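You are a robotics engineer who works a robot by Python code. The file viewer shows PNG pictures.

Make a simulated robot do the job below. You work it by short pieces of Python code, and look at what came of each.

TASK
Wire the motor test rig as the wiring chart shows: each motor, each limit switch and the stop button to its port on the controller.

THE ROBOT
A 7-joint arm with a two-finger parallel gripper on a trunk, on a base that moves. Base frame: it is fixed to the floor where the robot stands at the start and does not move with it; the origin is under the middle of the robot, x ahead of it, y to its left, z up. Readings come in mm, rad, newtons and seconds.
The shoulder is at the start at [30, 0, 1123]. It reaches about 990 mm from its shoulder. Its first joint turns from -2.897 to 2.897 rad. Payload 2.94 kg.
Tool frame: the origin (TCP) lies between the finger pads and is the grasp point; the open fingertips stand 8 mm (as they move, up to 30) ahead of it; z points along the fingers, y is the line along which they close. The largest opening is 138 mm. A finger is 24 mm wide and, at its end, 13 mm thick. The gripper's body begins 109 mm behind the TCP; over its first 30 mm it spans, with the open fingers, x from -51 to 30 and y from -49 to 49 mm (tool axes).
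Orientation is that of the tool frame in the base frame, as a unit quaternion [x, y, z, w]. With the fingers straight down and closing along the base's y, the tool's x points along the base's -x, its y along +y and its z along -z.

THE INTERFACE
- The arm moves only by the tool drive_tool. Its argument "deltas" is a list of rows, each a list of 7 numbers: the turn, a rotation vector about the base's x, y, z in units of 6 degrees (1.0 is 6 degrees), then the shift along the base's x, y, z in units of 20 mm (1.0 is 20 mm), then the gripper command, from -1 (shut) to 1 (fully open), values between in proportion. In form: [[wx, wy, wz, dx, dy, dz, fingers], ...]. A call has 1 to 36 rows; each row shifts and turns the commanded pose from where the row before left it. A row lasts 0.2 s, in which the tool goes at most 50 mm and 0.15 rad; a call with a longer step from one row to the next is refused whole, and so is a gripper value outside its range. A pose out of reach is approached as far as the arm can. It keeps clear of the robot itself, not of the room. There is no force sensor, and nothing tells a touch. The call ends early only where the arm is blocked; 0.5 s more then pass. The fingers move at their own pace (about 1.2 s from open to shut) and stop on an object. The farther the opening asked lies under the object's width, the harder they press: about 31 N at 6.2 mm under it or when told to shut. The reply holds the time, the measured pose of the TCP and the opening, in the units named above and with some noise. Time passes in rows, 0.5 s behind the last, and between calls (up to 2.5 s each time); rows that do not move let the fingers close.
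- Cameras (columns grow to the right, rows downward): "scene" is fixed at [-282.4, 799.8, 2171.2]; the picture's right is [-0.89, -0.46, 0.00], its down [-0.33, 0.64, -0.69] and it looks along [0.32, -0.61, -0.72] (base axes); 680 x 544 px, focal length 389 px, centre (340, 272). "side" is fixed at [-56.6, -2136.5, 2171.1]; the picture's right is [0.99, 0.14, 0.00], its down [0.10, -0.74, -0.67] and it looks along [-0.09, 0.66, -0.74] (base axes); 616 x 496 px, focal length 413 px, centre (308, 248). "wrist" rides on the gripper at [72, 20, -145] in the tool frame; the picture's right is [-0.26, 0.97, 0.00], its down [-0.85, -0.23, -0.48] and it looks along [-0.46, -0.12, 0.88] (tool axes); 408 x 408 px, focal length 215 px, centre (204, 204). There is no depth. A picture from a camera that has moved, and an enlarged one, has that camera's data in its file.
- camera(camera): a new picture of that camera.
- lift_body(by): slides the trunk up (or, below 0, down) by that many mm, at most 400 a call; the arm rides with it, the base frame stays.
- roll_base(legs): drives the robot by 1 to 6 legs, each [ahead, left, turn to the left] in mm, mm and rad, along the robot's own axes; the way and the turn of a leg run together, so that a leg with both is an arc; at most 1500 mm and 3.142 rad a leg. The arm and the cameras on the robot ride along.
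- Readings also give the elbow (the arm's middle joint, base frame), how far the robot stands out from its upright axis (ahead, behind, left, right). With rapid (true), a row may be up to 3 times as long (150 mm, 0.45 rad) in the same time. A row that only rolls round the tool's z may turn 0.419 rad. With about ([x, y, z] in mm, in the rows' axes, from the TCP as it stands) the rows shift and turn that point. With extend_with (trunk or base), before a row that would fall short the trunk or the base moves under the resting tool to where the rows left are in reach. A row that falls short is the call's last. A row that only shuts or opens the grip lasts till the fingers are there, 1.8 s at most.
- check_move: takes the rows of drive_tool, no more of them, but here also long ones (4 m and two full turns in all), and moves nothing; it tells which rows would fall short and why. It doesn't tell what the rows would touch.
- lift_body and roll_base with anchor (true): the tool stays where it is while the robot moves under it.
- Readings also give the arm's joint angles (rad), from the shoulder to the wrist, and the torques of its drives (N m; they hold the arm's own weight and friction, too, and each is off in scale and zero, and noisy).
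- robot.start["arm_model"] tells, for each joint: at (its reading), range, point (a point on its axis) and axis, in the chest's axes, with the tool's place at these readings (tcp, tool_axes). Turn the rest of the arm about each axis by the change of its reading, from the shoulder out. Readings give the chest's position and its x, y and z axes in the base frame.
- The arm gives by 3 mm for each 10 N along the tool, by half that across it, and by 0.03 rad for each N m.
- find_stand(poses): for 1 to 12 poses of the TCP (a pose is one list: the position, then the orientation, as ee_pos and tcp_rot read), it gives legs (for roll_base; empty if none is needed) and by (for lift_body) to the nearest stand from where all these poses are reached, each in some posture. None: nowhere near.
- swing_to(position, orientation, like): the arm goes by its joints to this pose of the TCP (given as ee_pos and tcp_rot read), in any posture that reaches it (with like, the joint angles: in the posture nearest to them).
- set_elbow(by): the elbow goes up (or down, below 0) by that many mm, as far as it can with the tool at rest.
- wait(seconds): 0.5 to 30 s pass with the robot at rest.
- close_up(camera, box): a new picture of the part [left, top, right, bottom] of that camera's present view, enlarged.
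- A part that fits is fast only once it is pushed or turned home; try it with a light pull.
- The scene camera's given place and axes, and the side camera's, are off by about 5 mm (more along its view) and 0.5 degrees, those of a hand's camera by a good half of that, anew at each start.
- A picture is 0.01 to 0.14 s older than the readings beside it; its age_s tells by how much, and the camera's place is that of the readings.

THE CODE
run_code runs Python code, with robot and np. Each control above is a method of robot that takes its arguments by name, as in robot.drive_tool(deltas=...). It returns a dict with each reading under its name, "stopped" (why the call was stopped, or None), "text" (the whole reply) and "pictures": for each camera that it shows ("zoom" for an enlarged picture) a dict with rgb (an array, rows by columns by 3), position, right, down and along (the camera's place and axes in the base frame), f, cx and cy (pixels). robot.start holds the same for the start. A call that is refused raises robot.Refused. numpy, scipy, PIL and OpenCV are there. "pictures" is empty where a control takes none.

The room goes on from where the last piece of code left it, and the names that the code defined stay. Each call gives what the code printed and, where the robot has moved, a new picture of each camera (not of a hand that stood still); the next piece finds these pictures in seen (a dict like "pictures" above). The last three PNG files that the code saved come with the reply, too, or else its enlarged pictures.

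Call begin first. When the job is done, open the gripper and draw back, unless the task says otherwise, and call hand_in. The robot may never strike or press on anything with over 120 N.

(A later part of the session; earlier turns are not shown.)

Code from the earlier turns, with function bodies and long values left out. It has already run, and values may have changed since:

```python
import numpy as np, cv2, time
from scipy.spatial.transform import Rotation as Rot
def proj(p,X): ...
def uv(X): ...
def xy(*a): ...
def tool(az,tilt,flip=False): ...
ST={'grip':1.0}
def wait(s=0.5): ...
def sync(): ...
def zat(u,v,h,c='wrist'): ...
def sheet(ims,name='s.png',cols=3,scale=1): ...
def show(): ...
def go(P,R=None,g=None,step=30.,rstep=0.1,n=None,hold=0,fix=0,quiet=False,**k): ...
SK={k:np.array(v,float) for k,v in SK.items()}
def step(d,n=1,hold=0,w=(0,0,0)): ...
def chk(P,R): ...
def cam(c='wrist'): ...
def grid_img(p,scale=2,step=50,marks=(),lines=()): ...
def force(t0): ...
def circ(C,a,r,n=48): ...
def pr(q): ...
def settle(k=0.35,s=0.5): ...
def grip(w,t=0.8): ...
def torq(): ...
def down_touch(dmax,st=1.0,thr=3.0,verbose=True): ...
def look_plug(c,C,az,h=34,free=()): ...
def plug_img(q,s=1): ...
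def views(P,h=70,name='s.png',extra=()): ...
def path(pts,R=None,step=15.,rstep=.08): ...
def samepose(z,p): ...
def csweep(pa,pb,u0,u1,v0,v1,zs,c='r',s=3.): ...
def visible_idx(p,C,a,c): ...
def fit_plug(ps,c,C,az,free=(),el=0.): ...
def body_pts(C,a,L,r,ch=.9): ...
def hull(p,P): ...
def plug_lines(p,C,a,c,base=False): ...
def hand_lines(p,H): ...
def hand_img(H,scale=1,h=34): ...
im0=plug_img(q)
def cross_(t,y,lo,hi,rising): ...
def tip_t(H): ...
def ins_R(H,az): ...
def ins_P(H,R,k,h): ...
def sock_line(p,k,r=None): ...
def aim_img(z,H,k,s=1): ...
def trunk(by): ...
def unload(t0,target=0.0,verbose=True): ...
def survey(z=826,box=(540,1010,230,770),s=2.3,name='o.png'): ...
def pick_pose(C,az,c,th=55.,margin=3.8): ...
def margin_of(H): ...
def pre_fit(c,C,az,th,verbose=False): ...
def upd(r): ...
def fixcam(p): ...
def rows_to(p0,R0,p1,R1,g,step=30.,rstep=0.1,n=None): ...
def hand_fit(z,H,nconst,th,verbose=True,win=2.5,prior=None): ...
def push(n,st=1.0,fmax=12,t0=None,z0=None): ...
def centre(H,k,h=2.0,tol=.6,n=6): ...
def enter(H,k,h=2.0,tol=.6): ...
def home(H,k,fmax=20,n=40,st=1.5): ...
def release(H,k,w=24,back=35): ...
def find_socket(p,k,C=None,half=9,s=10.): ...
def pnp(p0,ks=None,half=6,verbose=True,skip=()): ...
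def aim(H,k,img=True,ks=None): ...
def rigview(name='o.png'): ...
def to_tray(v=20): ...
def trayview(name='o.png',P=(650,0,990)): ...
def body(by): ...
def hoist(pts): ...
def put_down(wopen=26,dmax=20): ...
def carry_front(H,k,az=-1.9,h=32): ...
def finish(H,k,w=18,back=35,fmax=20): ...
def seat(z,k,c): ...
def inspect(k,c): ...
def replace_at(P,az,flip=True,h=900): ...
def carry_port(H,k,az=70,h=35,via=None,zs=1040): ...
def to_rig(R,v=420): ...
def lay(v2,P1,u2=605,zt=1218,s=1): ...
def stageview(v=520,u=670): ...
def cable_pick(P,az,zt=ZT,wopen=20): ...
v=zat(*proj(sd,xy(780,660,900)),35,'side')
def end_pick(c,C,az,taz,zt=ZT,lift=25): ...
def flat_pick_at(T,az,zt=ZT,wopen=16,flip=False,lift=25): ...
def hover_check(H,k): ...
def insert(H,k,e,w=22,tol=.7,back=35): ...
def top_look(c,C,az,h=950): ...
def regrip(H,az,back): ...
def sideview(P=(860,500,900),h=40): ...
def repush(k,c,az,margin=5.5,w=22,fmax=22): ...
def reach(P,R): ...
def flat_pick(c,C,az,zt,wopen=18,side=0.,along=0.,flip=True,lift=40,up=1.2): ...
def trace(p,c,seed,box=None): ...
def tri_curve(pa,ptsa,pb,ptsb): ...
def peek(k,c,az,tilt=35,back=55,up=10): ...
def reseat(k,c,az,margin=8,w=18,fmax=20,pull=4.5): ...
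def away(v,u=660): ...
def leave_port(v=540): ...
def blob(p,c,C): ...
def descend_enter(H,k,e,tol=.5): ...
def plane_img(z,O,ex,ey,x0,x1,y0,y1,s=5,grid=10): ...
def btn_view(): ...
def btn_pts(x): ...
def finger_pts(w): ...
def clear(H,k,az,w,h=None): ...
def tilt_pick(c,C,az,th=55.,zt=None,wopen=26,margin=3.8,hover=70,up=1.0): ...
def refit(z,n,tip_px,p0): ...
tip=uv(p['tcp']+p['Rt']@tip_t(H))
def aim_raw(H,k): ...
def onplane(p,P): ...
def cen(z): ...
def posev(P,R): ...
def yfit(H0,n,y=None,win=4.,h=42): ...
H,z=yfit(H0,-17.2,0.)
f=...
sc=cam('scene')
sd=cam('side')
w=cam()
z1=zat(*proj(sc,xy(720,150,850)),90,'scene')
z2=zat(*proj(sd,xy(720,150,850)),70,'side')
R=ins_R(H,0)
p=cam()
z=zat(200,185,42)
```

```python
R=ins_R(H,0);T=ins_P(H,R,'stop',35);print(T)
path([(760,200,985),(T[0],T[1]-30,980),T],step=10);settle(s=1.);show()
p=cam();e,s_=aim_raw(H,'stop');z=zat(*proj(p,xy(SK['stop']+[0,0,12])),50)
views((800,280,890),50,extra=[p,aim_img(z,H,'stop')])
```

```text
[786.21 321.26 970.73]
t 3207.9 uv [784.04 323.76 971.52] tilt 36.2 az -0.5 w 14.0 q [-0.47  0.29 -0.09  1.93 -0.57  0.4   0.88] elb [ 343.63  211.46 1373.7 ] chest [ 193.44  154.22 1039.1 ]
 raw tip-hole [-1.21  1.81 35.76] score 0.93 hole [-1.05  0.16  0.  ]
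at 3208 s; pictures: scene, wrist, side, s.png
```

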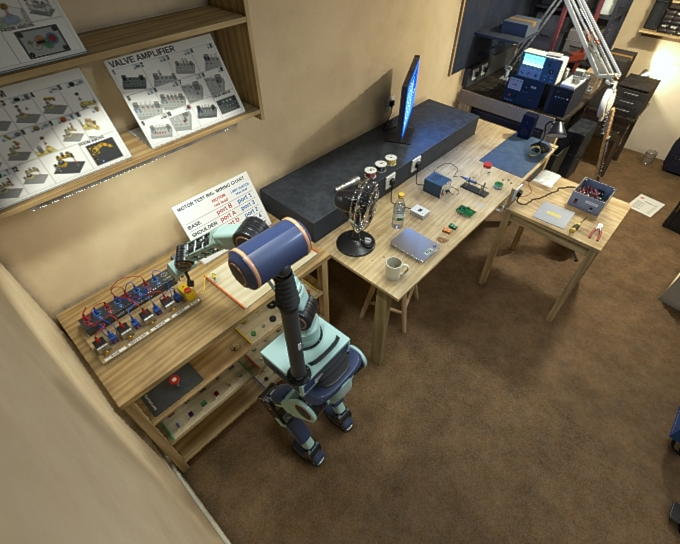

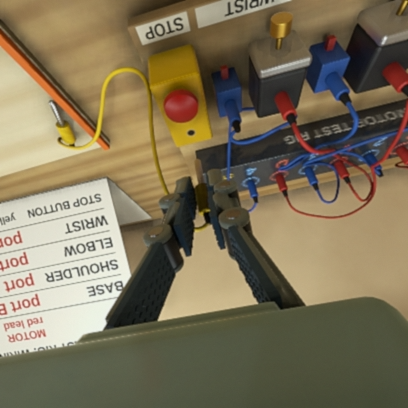

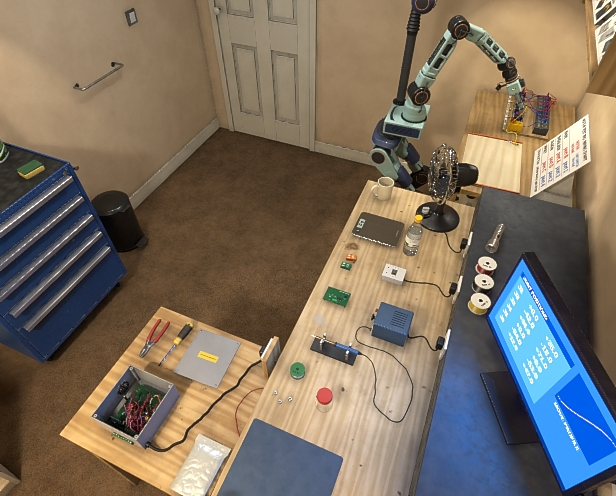

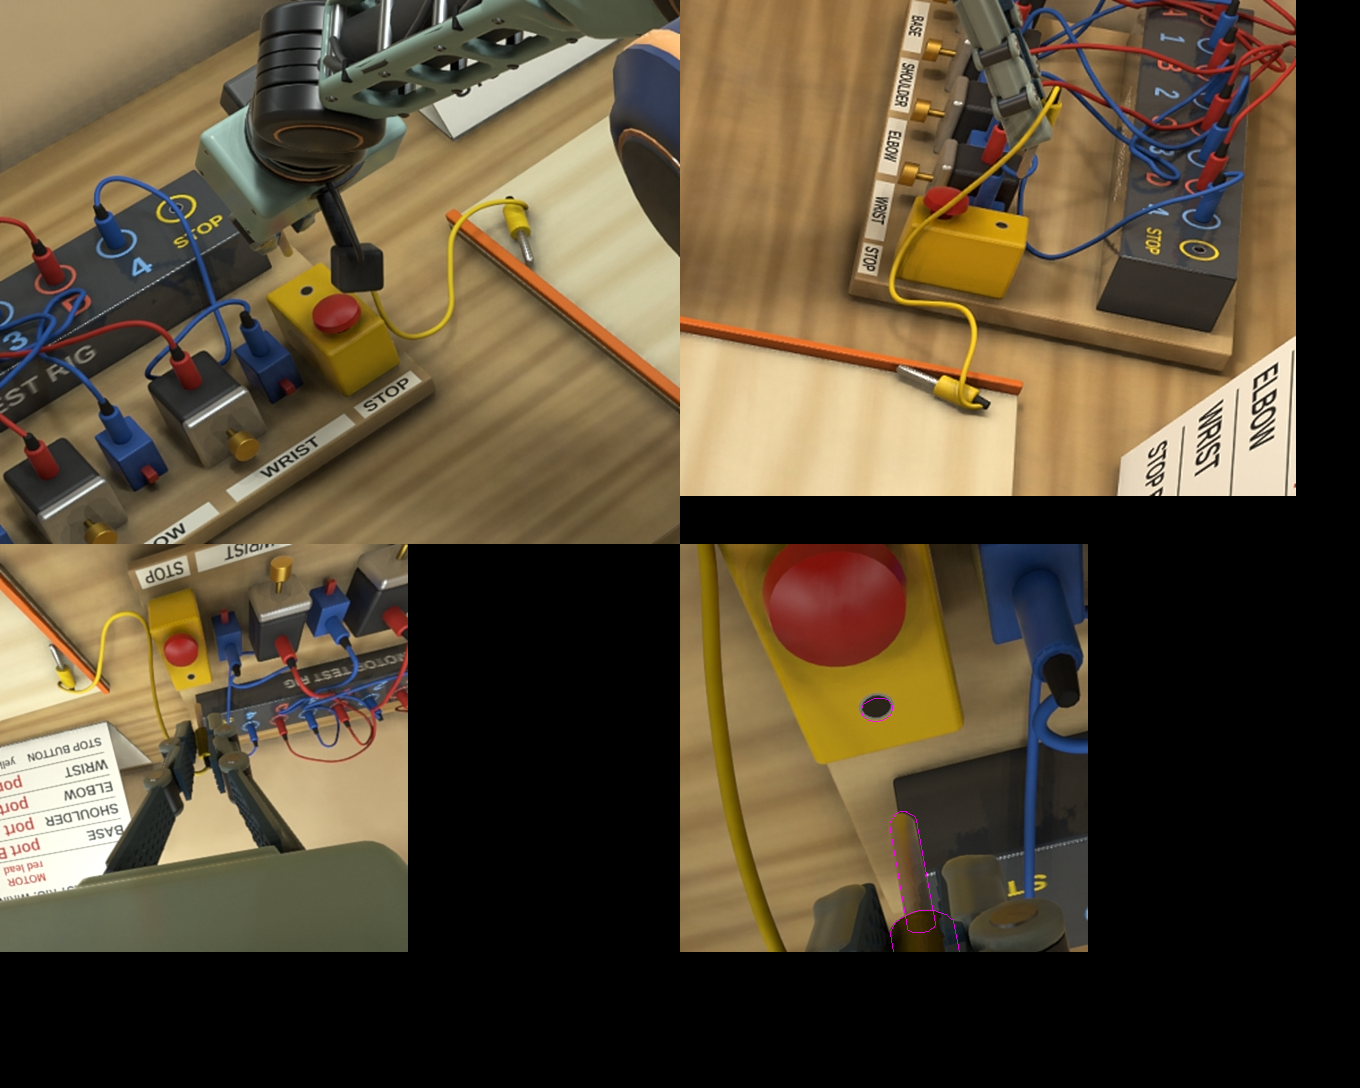

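```python
step(-e+[8.5,-2,5],n=5);wait(.8)
e,s_=aim_raw(H,'stop')
hit,f=down_touch(10,.8,thr=2.5);wait(.3)
p=cam();z=zat(*proj(p,xy(SK['stop']+[4,0,8])),34);tip=uv(z['tcp']+z['Rt']@tip_t(H));print('tip',tip,'surface',SK['stop'][2],f)
e,s_=aim_raw(H,'stop')
im0=aim_img(z,H,'stop');v=zat(*proj(sd,xy(800,321,900)),20,'side');sheet([im0,v])
cz=uv(z['position']);print(cz)
step((0,0,4));wait(.6)
```

```text
raw tip-hole [ 8.62 -1.61  7.04] score 0.92 hole [0.33 0.47 0.  ]
 touch [(939.4, 941.9, 0.1), (938.6, 939.8, 0.3), (937.8, 939.3, 0.2), (937.0, 938.9, -0.2), (936.2, 936.8, 0.6), (935.4, 936.8, 0.2), (934.6, 936.3, 0.1), (933.8, 936.3, 0.3), (933.0, 936.1, -3.1)]
Traceback (most recent call last):
  File "code224", line 3, in <module>
    hit,f=down_touch(10,.8,thr=2.5);wait(.3)
                                    ~~~~^^^^
Refused: 0.3 is not a number from 0.5 to 30
at 3218 s; pictures: scene, wrist, side, 7352_zoom.png
```

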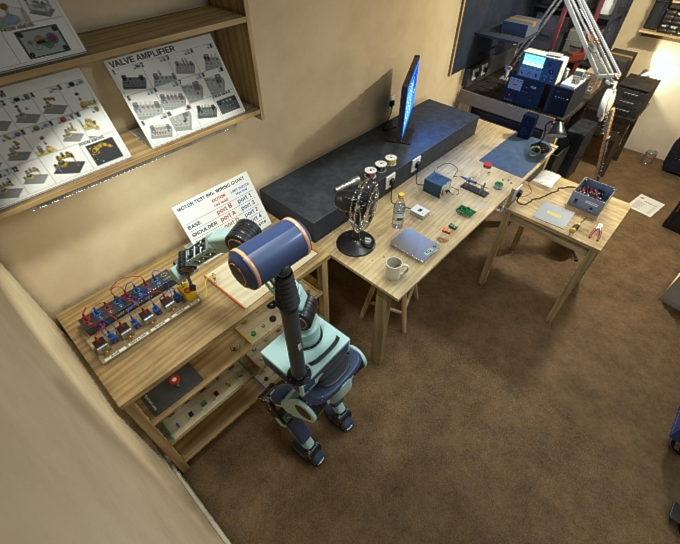

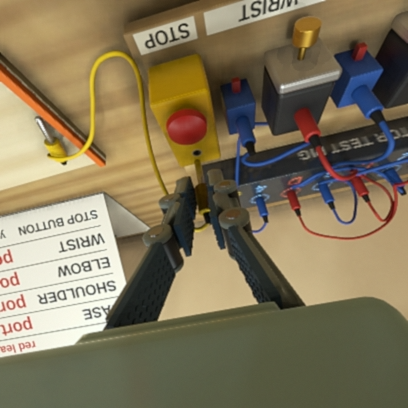

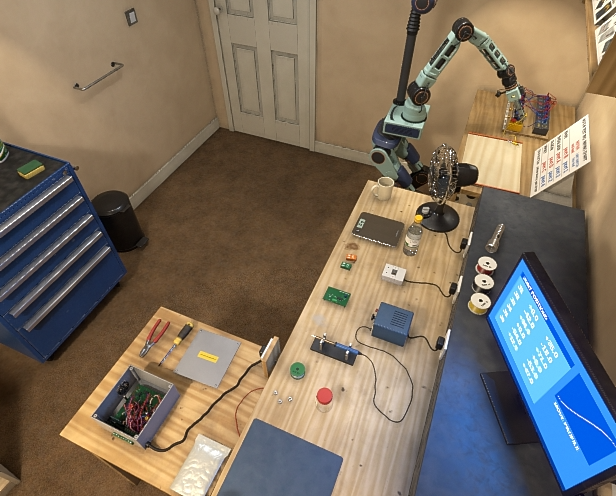

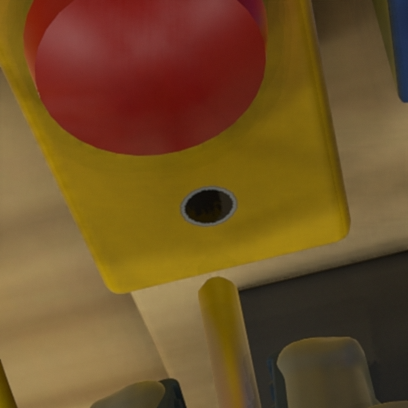

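```python
p=cam();z=zat(*proj(p,xy(SK['stop']+[4,0,8])),34);tip=uv(z['tcp']+z['Rt']@tip_t(H));print('tip',tip,'surface',SK['stop'][2])
e,s_=aim_raw(H,'stop')
im0=aim_img(z,H,'stop');v=zat(*proj(sd,xy(800,321,900)),20,'side');sheet([im0,v])
cz=uv(z['position']);print(cz)
step((0,0,5));wait(.6);e,s_=aim_raw(H,'stop')
```

```text
tip [813.74 318.89 884.63] surface 884.7738341752988
 raw tip-hole [ 9.42 -1.98 -0.15] score 0.92 hole [ 0.73 -0.39  0.  ]
[ 652.3   340.9  1011.21]
 raw tip-hole [ 8.57 -2.03  3.39] score 0.91 hole [ 0.67 -0.51  0.  ]
at 3219 s; pictures: scene, wrist, side, s.png
```

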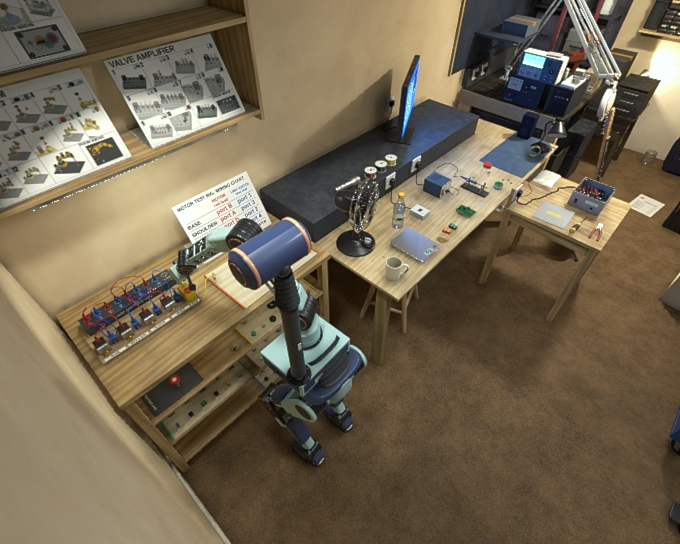

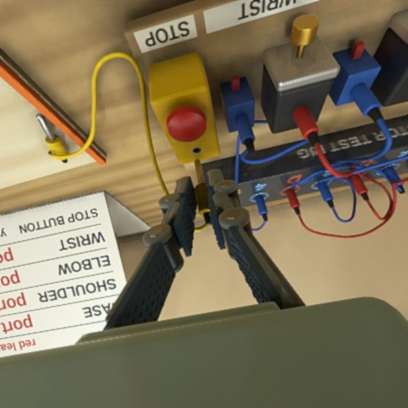

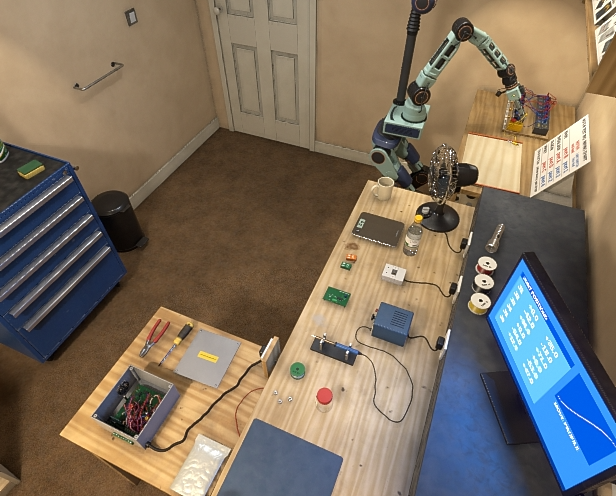

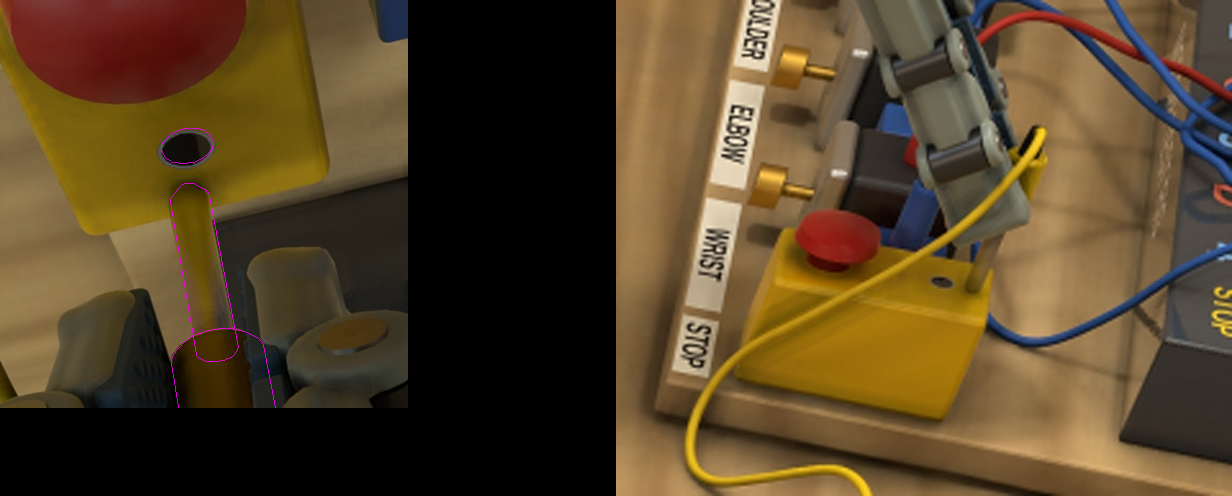

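```python
step(-e+[0,0,2.5],n=3);wait(.7)
for i in range(6):
    e,s_=aim_raw(H,'stop')
    if s_<.7: print('low score');break
    if np.hypot(*e[:2])<.5: break
    step(np.r_[-e[:2]*.7,0]);wait(.6)
t0=torq();z0=uv(ST['p'])
if np.hypot(*e[:2])<.8:
    push(9,1.,5.5,t0,z0)
p=cam();z=zat(*proj(p,xy(SK['stop']+[0,0,8])),34);tip=uv(z['tcp']+z['Rt']@tip_t(H));print('tip-socket',tip-SK['stop'],force(t0))
v=zat(*proj(sd,xy(800,321,900)),20,'side');sheet([aim_img(z,H,'stop'),v])
```

```text
raw tip-hole [0.68 0.1  2.72] score 0.87 hole [1.06 0.2  0.  ]
 raw tip-hole [0.68 0.09 2.72] score 0.87 hole [1.06 0.21 0.  ]
 raw tip-hole [-1.25  0.27  2.19] score 0.72 hole [ 1.32 -0.09  0.  ]
 raw tip-hole [0.32 0.17 1.98] score 0.84 hole [ 0.8  -0.17  0.  ]
  down/force 0.0/0.3 1.0/0.1 3.2/0.2 3.2/0.3 3.7/1.5 5.3/1.1 4.7/1.0 6.9/0.5 7.4/1.0 F [ 2.21 -1.78 -0.98]
tip-socket [ 0.06  0.72 -5.24] [ 2.21 -1.78 -0.98]
at 3233 s; pictures: scene, wrist, side, s.png
```

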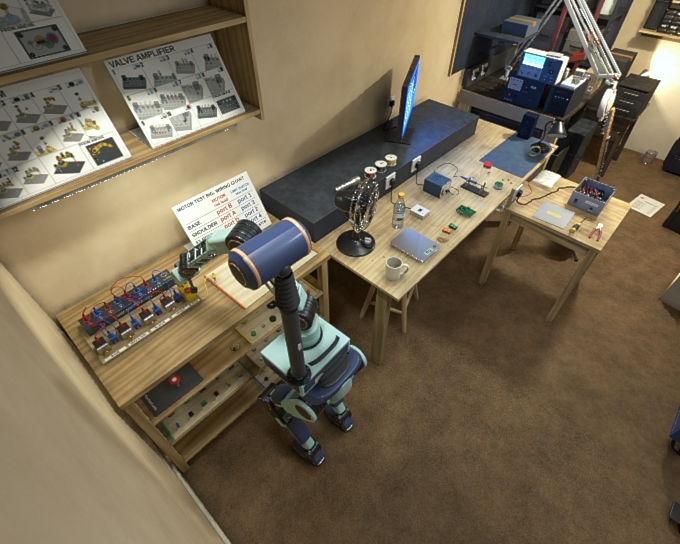

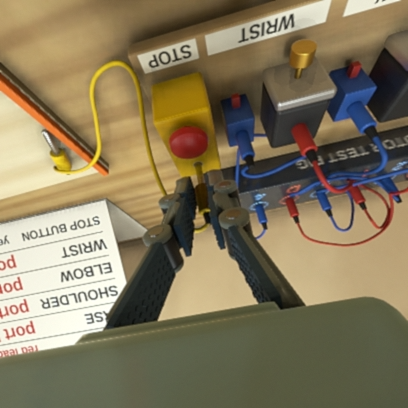

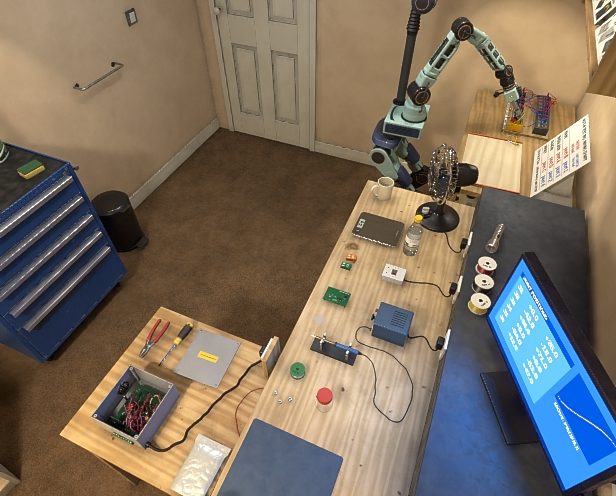

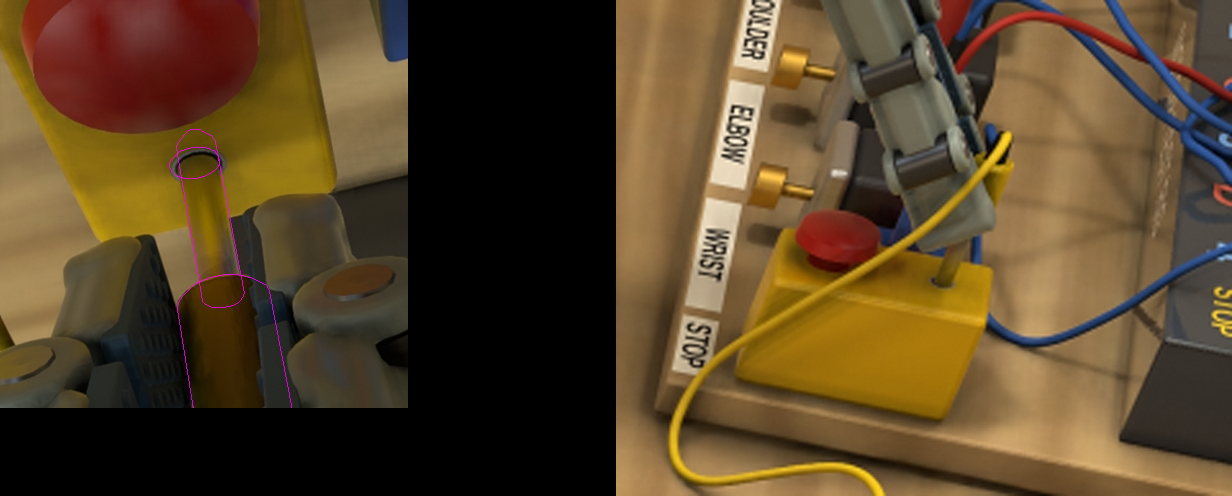

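```python
push(10,1.,9,t0,z0)
p=cam();z=zat(*proj(p,xy(SK['stop']+[0,0,8])),40);tip=uv(z['tcp']+z['Rt']@tip_t(H));print('tip-socket',tip-SK['stop'],force(t0))
v=zat(*proj(sd,xy(790,321,900)),18,'side');v2=zat(*proj(sc,xy(790,321,900)),22,'scene');sheet([v,v2,aim_img(z,H,'stop')],cols=2)
```

```text
down/force 8.1/1.1 9.7/0.8 10.9/0.1 11.9/1.8 12.0/2.2 13.0/3.5 13.3/3.8 13.4/4.2 15.1/2.8 15.1/2.9 F [ 0.51 -2.63 -2.89]
tip-socket [ -0.07   0.06 -13.47] [ 0.51 -2.63 -2.89]
at 3242 s; pictures: scene, wrist, side, s.png
```

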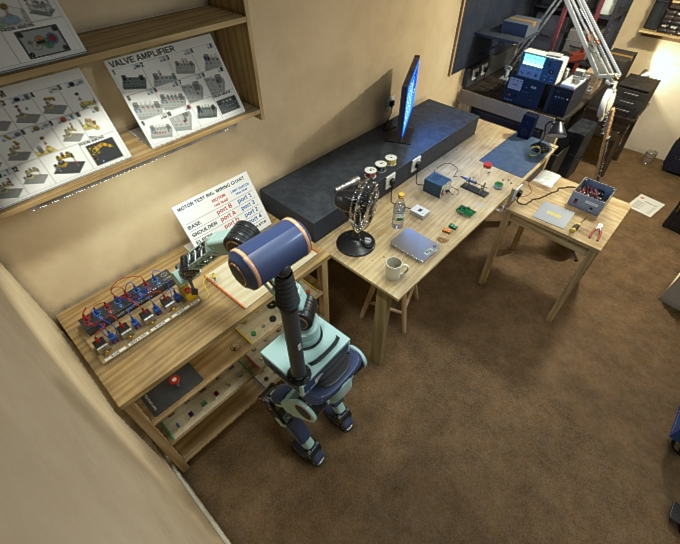

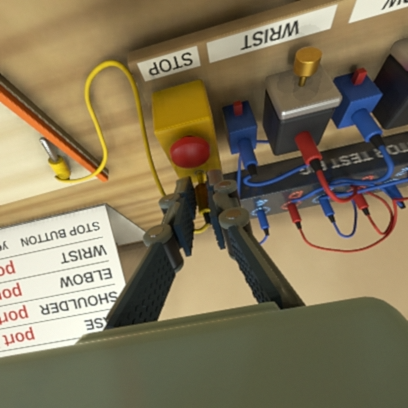

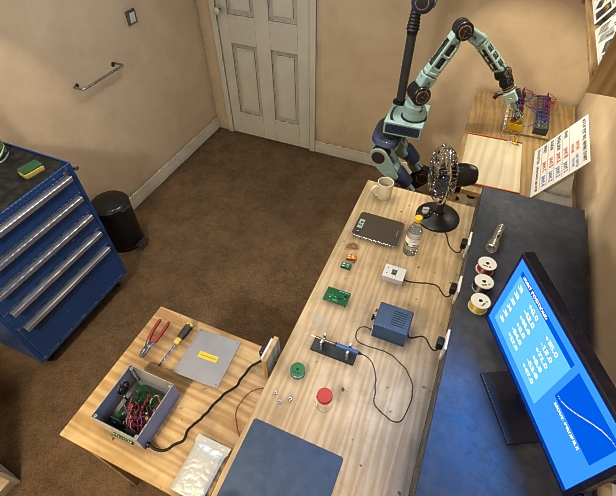

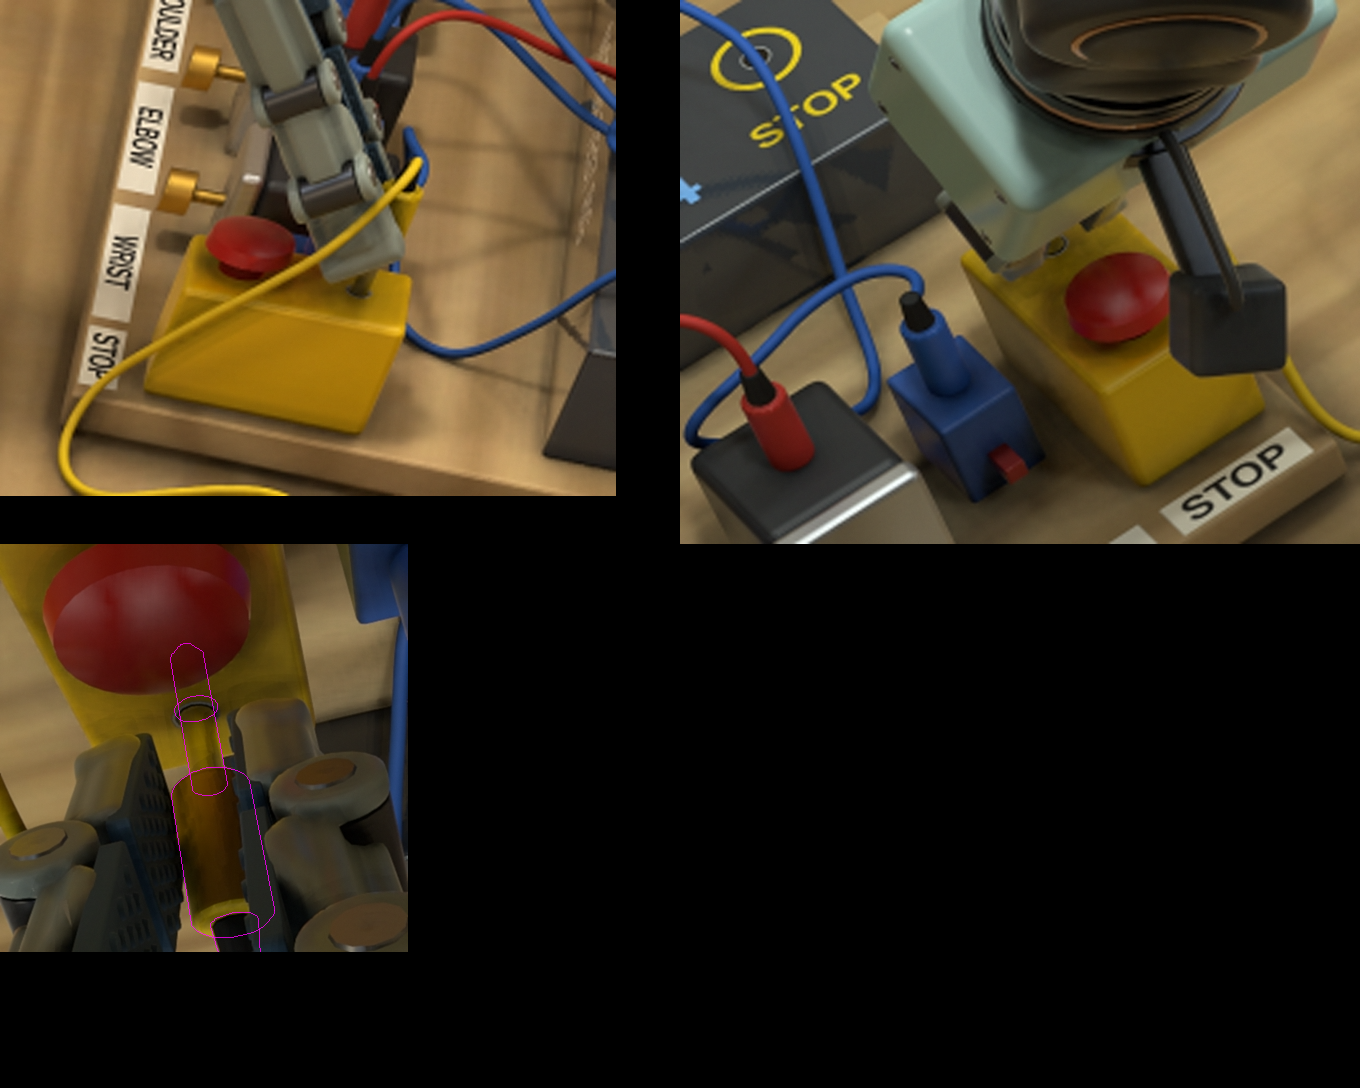

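```python
push(2,1.,9,t0,z0);unload(t0,0)
print(grip(20,.8));wait(.5)
p=cam();za=zat(*proj(p,xy(SK['stop']+[0,0,22])),40);ia=aim_img(za,H,'stop')
pa=uv(ST['p']);plugC=uv(za['tcp']+za['Rt']@H['C']);print('plug centre',plugC-SK['stop'])
step((2.0,0,12.7),n=4);wait(.7);print('moved',uv(ST['p'])-pa)
p=cam();zb=zat(*proj(p,xy(SK['stop']+[0,0,22])),40)
H2=dict(H);H2['C']=zb['Rt'].T@(xy(plugC)-zb['tcp']);nn=np.array([np.sin(np.radians(55)),0,-np.cos(np.radians(55))]);H2['n']=float(H2['C']@nn);print(H2,'margin',margin_of(H2))
v=zat(*proj(sd,xy(790,321,905)),18,'side');sheet([ia,aim_img(zb,H2,'stop'),v],cols=2)
```

```text
down/force 16.9/2.9 19.1/3.1 F [ 0.79 -2.93 -3.11]
  F [ 0.29 -3.02  0.95] meas [786.41 321.16 918.32]
19.8
plug centre [ 0.66 -0.49 26.23]
moved [ 1.72  0.11 11.8 ]
{'C': array([-0.03, -0.17, 25.85]), 'a': array([0.59, 0.  , 0.81]), 'c': 'y', 'n': -14.853830162407846, 'th': 55.0} margin 7.1339488255327765
at 3250 s; pictures: scene, wrist, side, s.png
```

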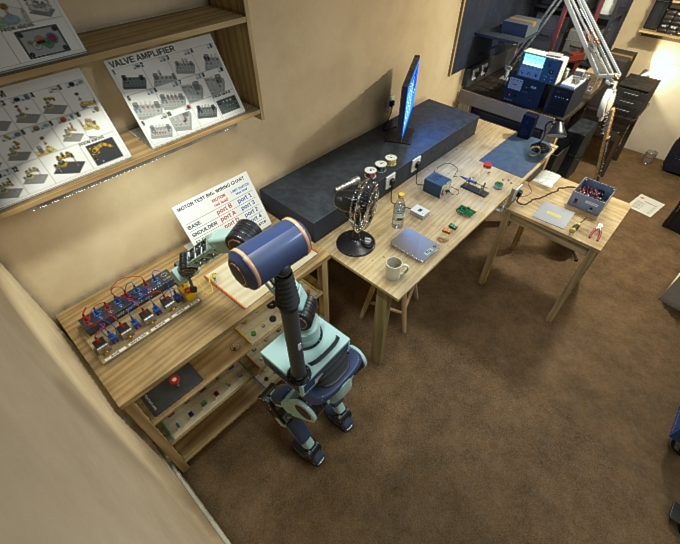

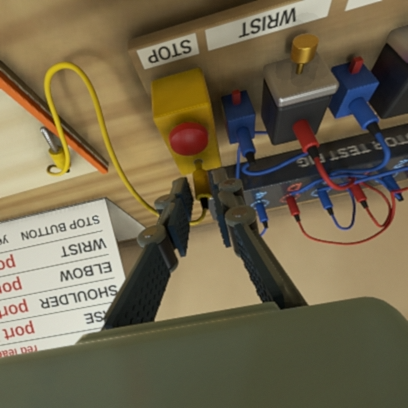

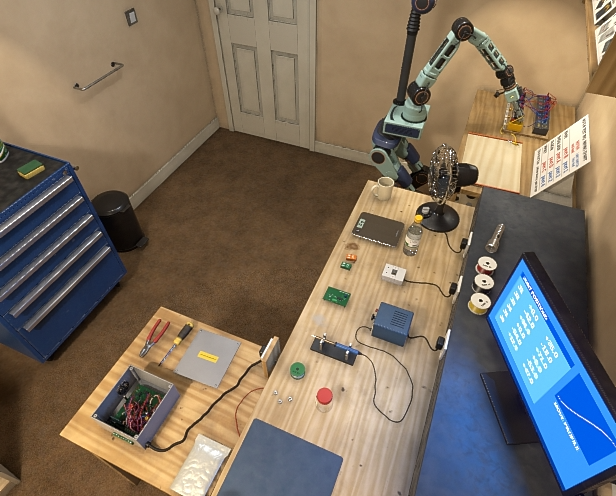

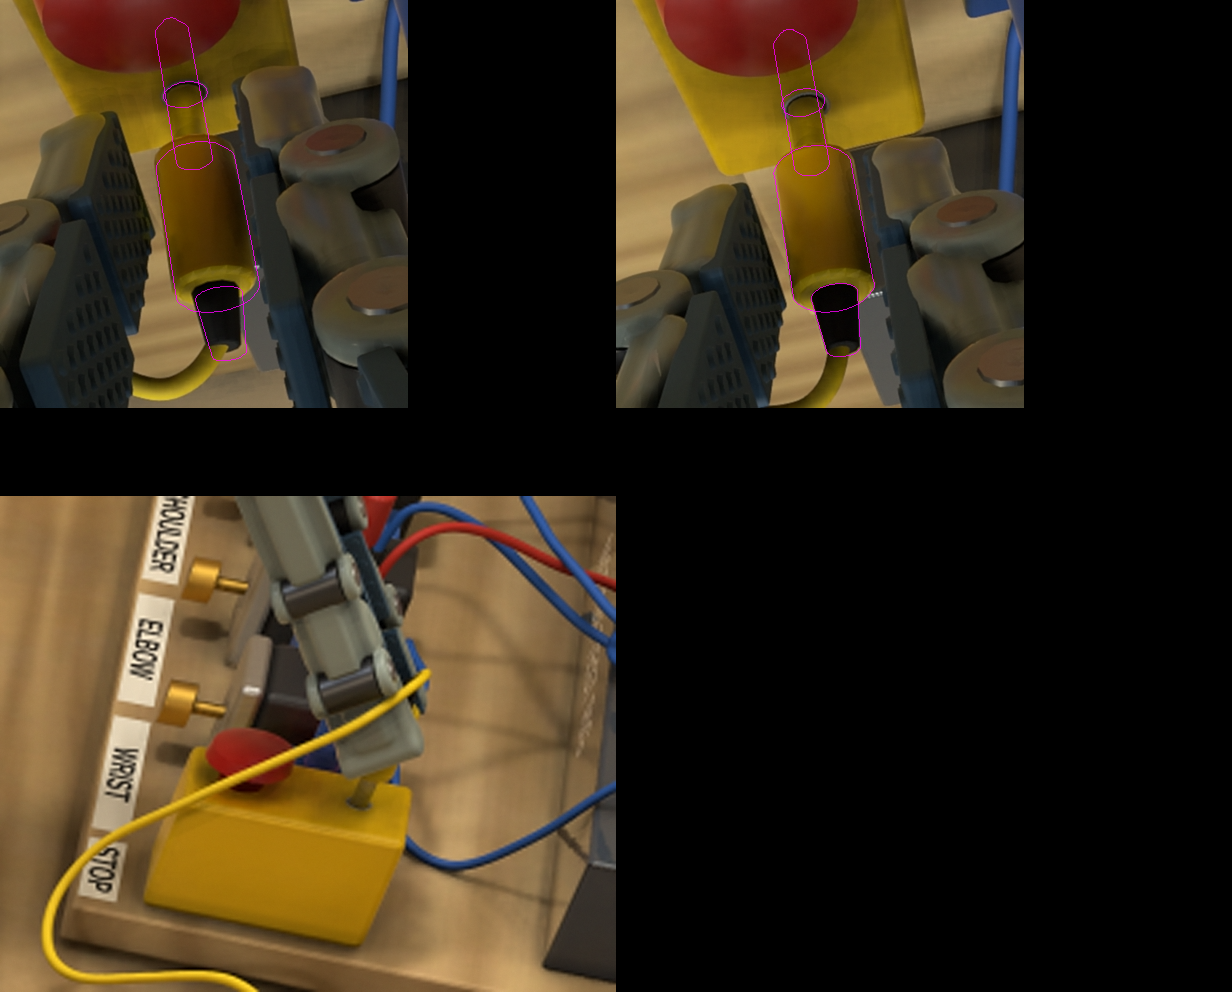

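```python
H2['C'][1]=0;print(clear(H2,'stop',0,14))
t0=torq();print(grip(0,1.));z0=uv(ST['p']);ST['t0']=t0;ST['z0']=z0
def tipnow(H,k,h=40):
    p=cam();z=zat(*proj(p,xy(SK[k]+[0,0,14])),h);tip=uv(z['tcp']+z['Rt']@tip_t(H));print(' tip-socket',tip-SK[k],'F',force(ST['t0']));return z
z=tipnow(H2,'stop')
push(24,1.25,19,t0,z0)
z=tipnow(H2,'stop');H3=hand_fit(z,H2,H2['n'],55.)
v=zat(*proj(sd,xy(790,321,900)),18,'side');sheet([aim_img(z,H2,'stop'),v],cols=2)
```

```text
{'button': np.float64(8.1), 'stopbox': np.float64(7.1), 'mWplug': np.float64(56.5), 'mW': np.float64(50.4), 'lWplug': np.float64(17.1)}
14.0
 tip-socket [  0.47  -0.44 -16.51] F [-0.14  0.31  0.36]
  down/force -0.0/1.7 0.1/3.7 0.1/4.2 -0.3/5.0 1.4/6.3 2.9/7.2 3.1/8.4 2.2/9.9 2.3/10.6 6.2/8.6 7.8/8.6 8.5/8.5 8.8/8.6 10.9/8.6 13.4/8.6 13.5/8.4 13.2/10.1 13.2/11.3 13.2/14.7 13.3/16.2 13.3/18.1 13.3/19.6 F [  0.68   0.45 -19.59]
 tip-socket [  1.96  -0.51 -30.08] F [  0.68   0.45 -19.59]
 hand C [ 0.05  0.   25.97] pitch 4.4 res [-0.01 -0.06  0.07] edge [5.7 8.8 5.8] wt [1 1 1]
at 3272 s; pictures: scene, wrist, side, s.png
```

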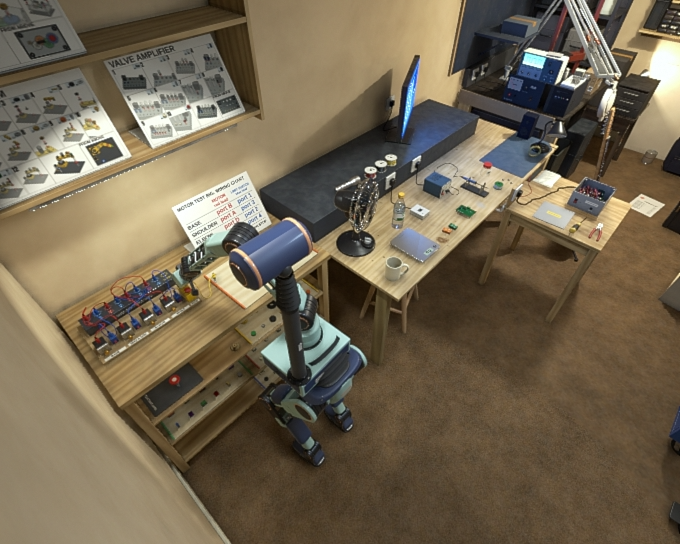

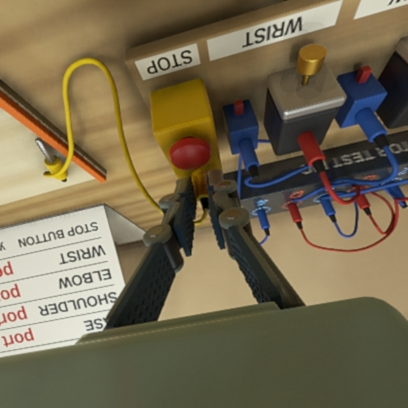

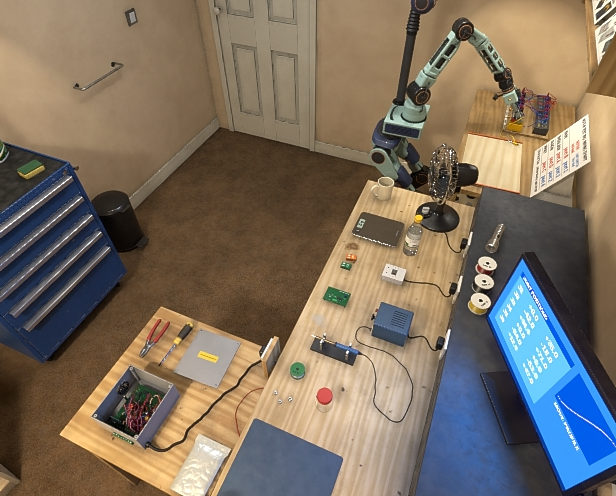

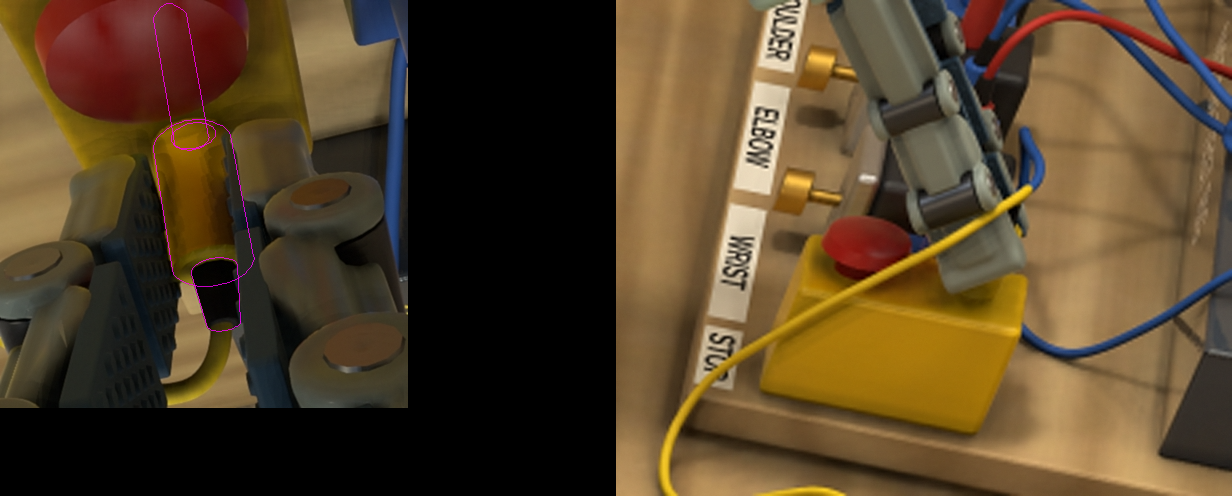

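```python
unload(t0,0);z=tipnow(H2,'stop');unload(t0,4.5);z=tipnow(H2,'stop');unload(t0,-3);z=tipnow(H2,'stop')
print(grip(20,.8));step((-3,0,10),n=3);step((-18,0,30),n=5);wait(.8);sync()
i1,z1=inspect('stop','y')
v=zat(*proj(sd,xy(790,300,890)),24,'side');sheet([i1,z1,v],cols=2)
```

```text
F [-1.41 -3.06 -0.05] meas [789.41 319.41 918.22]
 tip-socket [  1.36  -0.65 -29.98] F [-1.41 -3.06 -0.05]
  F [-2.01 -4.34  4.67] meas [789.42 319.32 918.32]
 tip-socket [  0.69  -0.85 -29.96] F [-2.01 -4.34  4.67]
  F [-2.1  -2.21 -2.29] meas [789.12 319.35 918.13]
 tip-socket [  0.77  -0.3  -29.81] F [-2.1  -2.21 -2.29]
19.7
 seat gap (edge strength) stop [(0.6, 2.5), (0.43, 12.8)] n 1 rms 0.00
at 3286 s; pictures: scene, wrist, side, s.png
```

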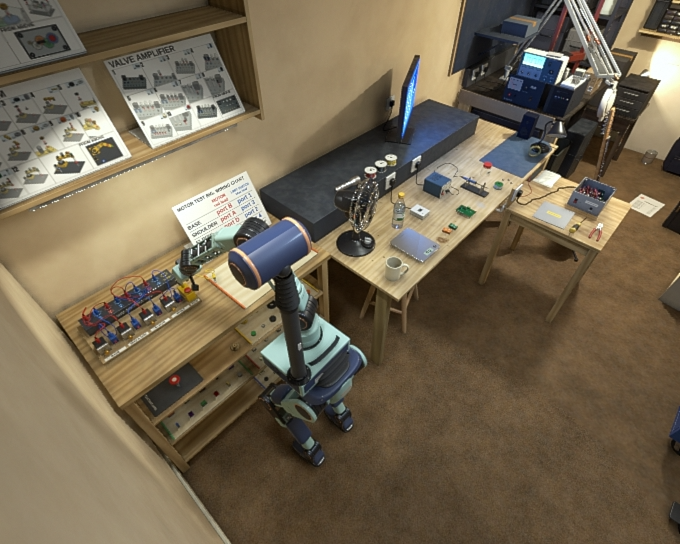

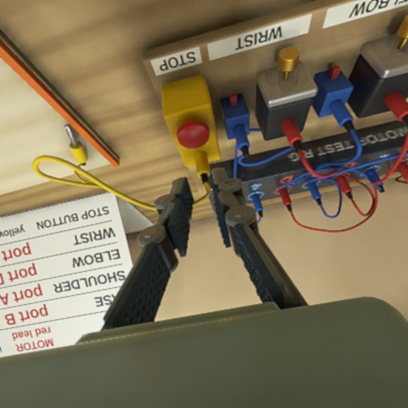

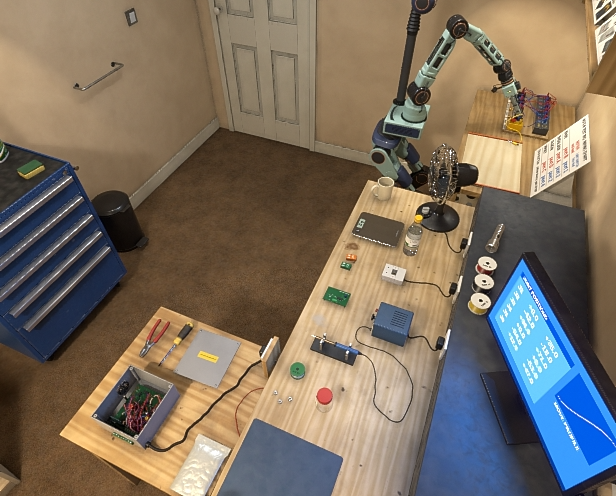

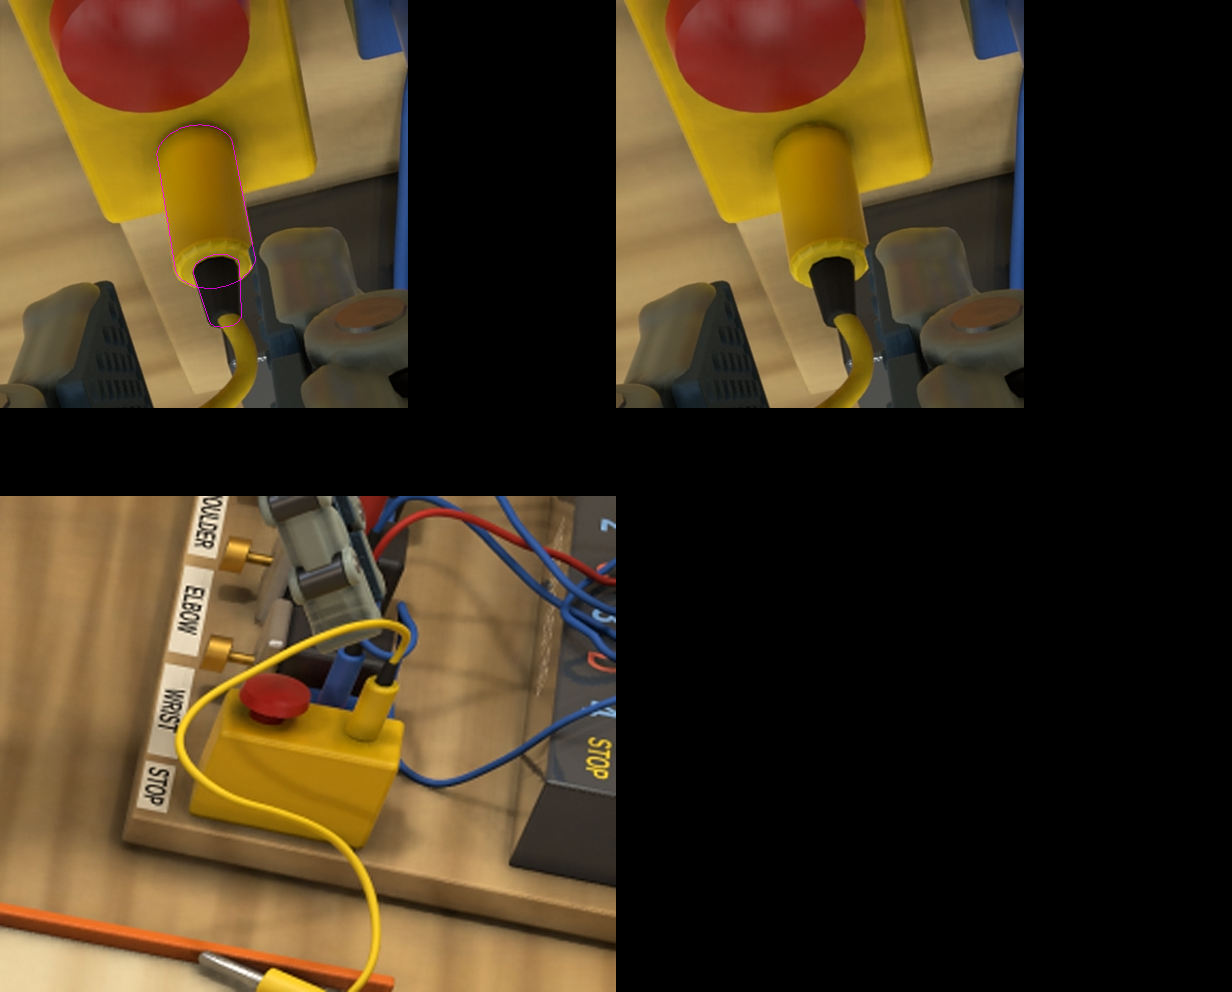

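```python
step((-30,0,45),n=5);wait(.5);sync()
go((730,220,1040),tool(0,0),step=15,rstep=.08,quiet=True);grip(138,.6);settle(s=.8);show()
survey(838,(560,1000,20,460),2.4)
views((780,230,870),50,name='s.png')
```

```text
t 3292.2 uv [ 728.07  218.3  1041.9 ] tilt 0.3 az 33.3 w 138.0 q [-0.17  0.36 -0.07  1.45  0.03  1.33  0.11] elb [ 382.1   178.43 1364.4 ] chest [ 192.95  153.28 1038.4 ]
at 3292 s; pictures: scene, wrist, side, o.png, s.png
```

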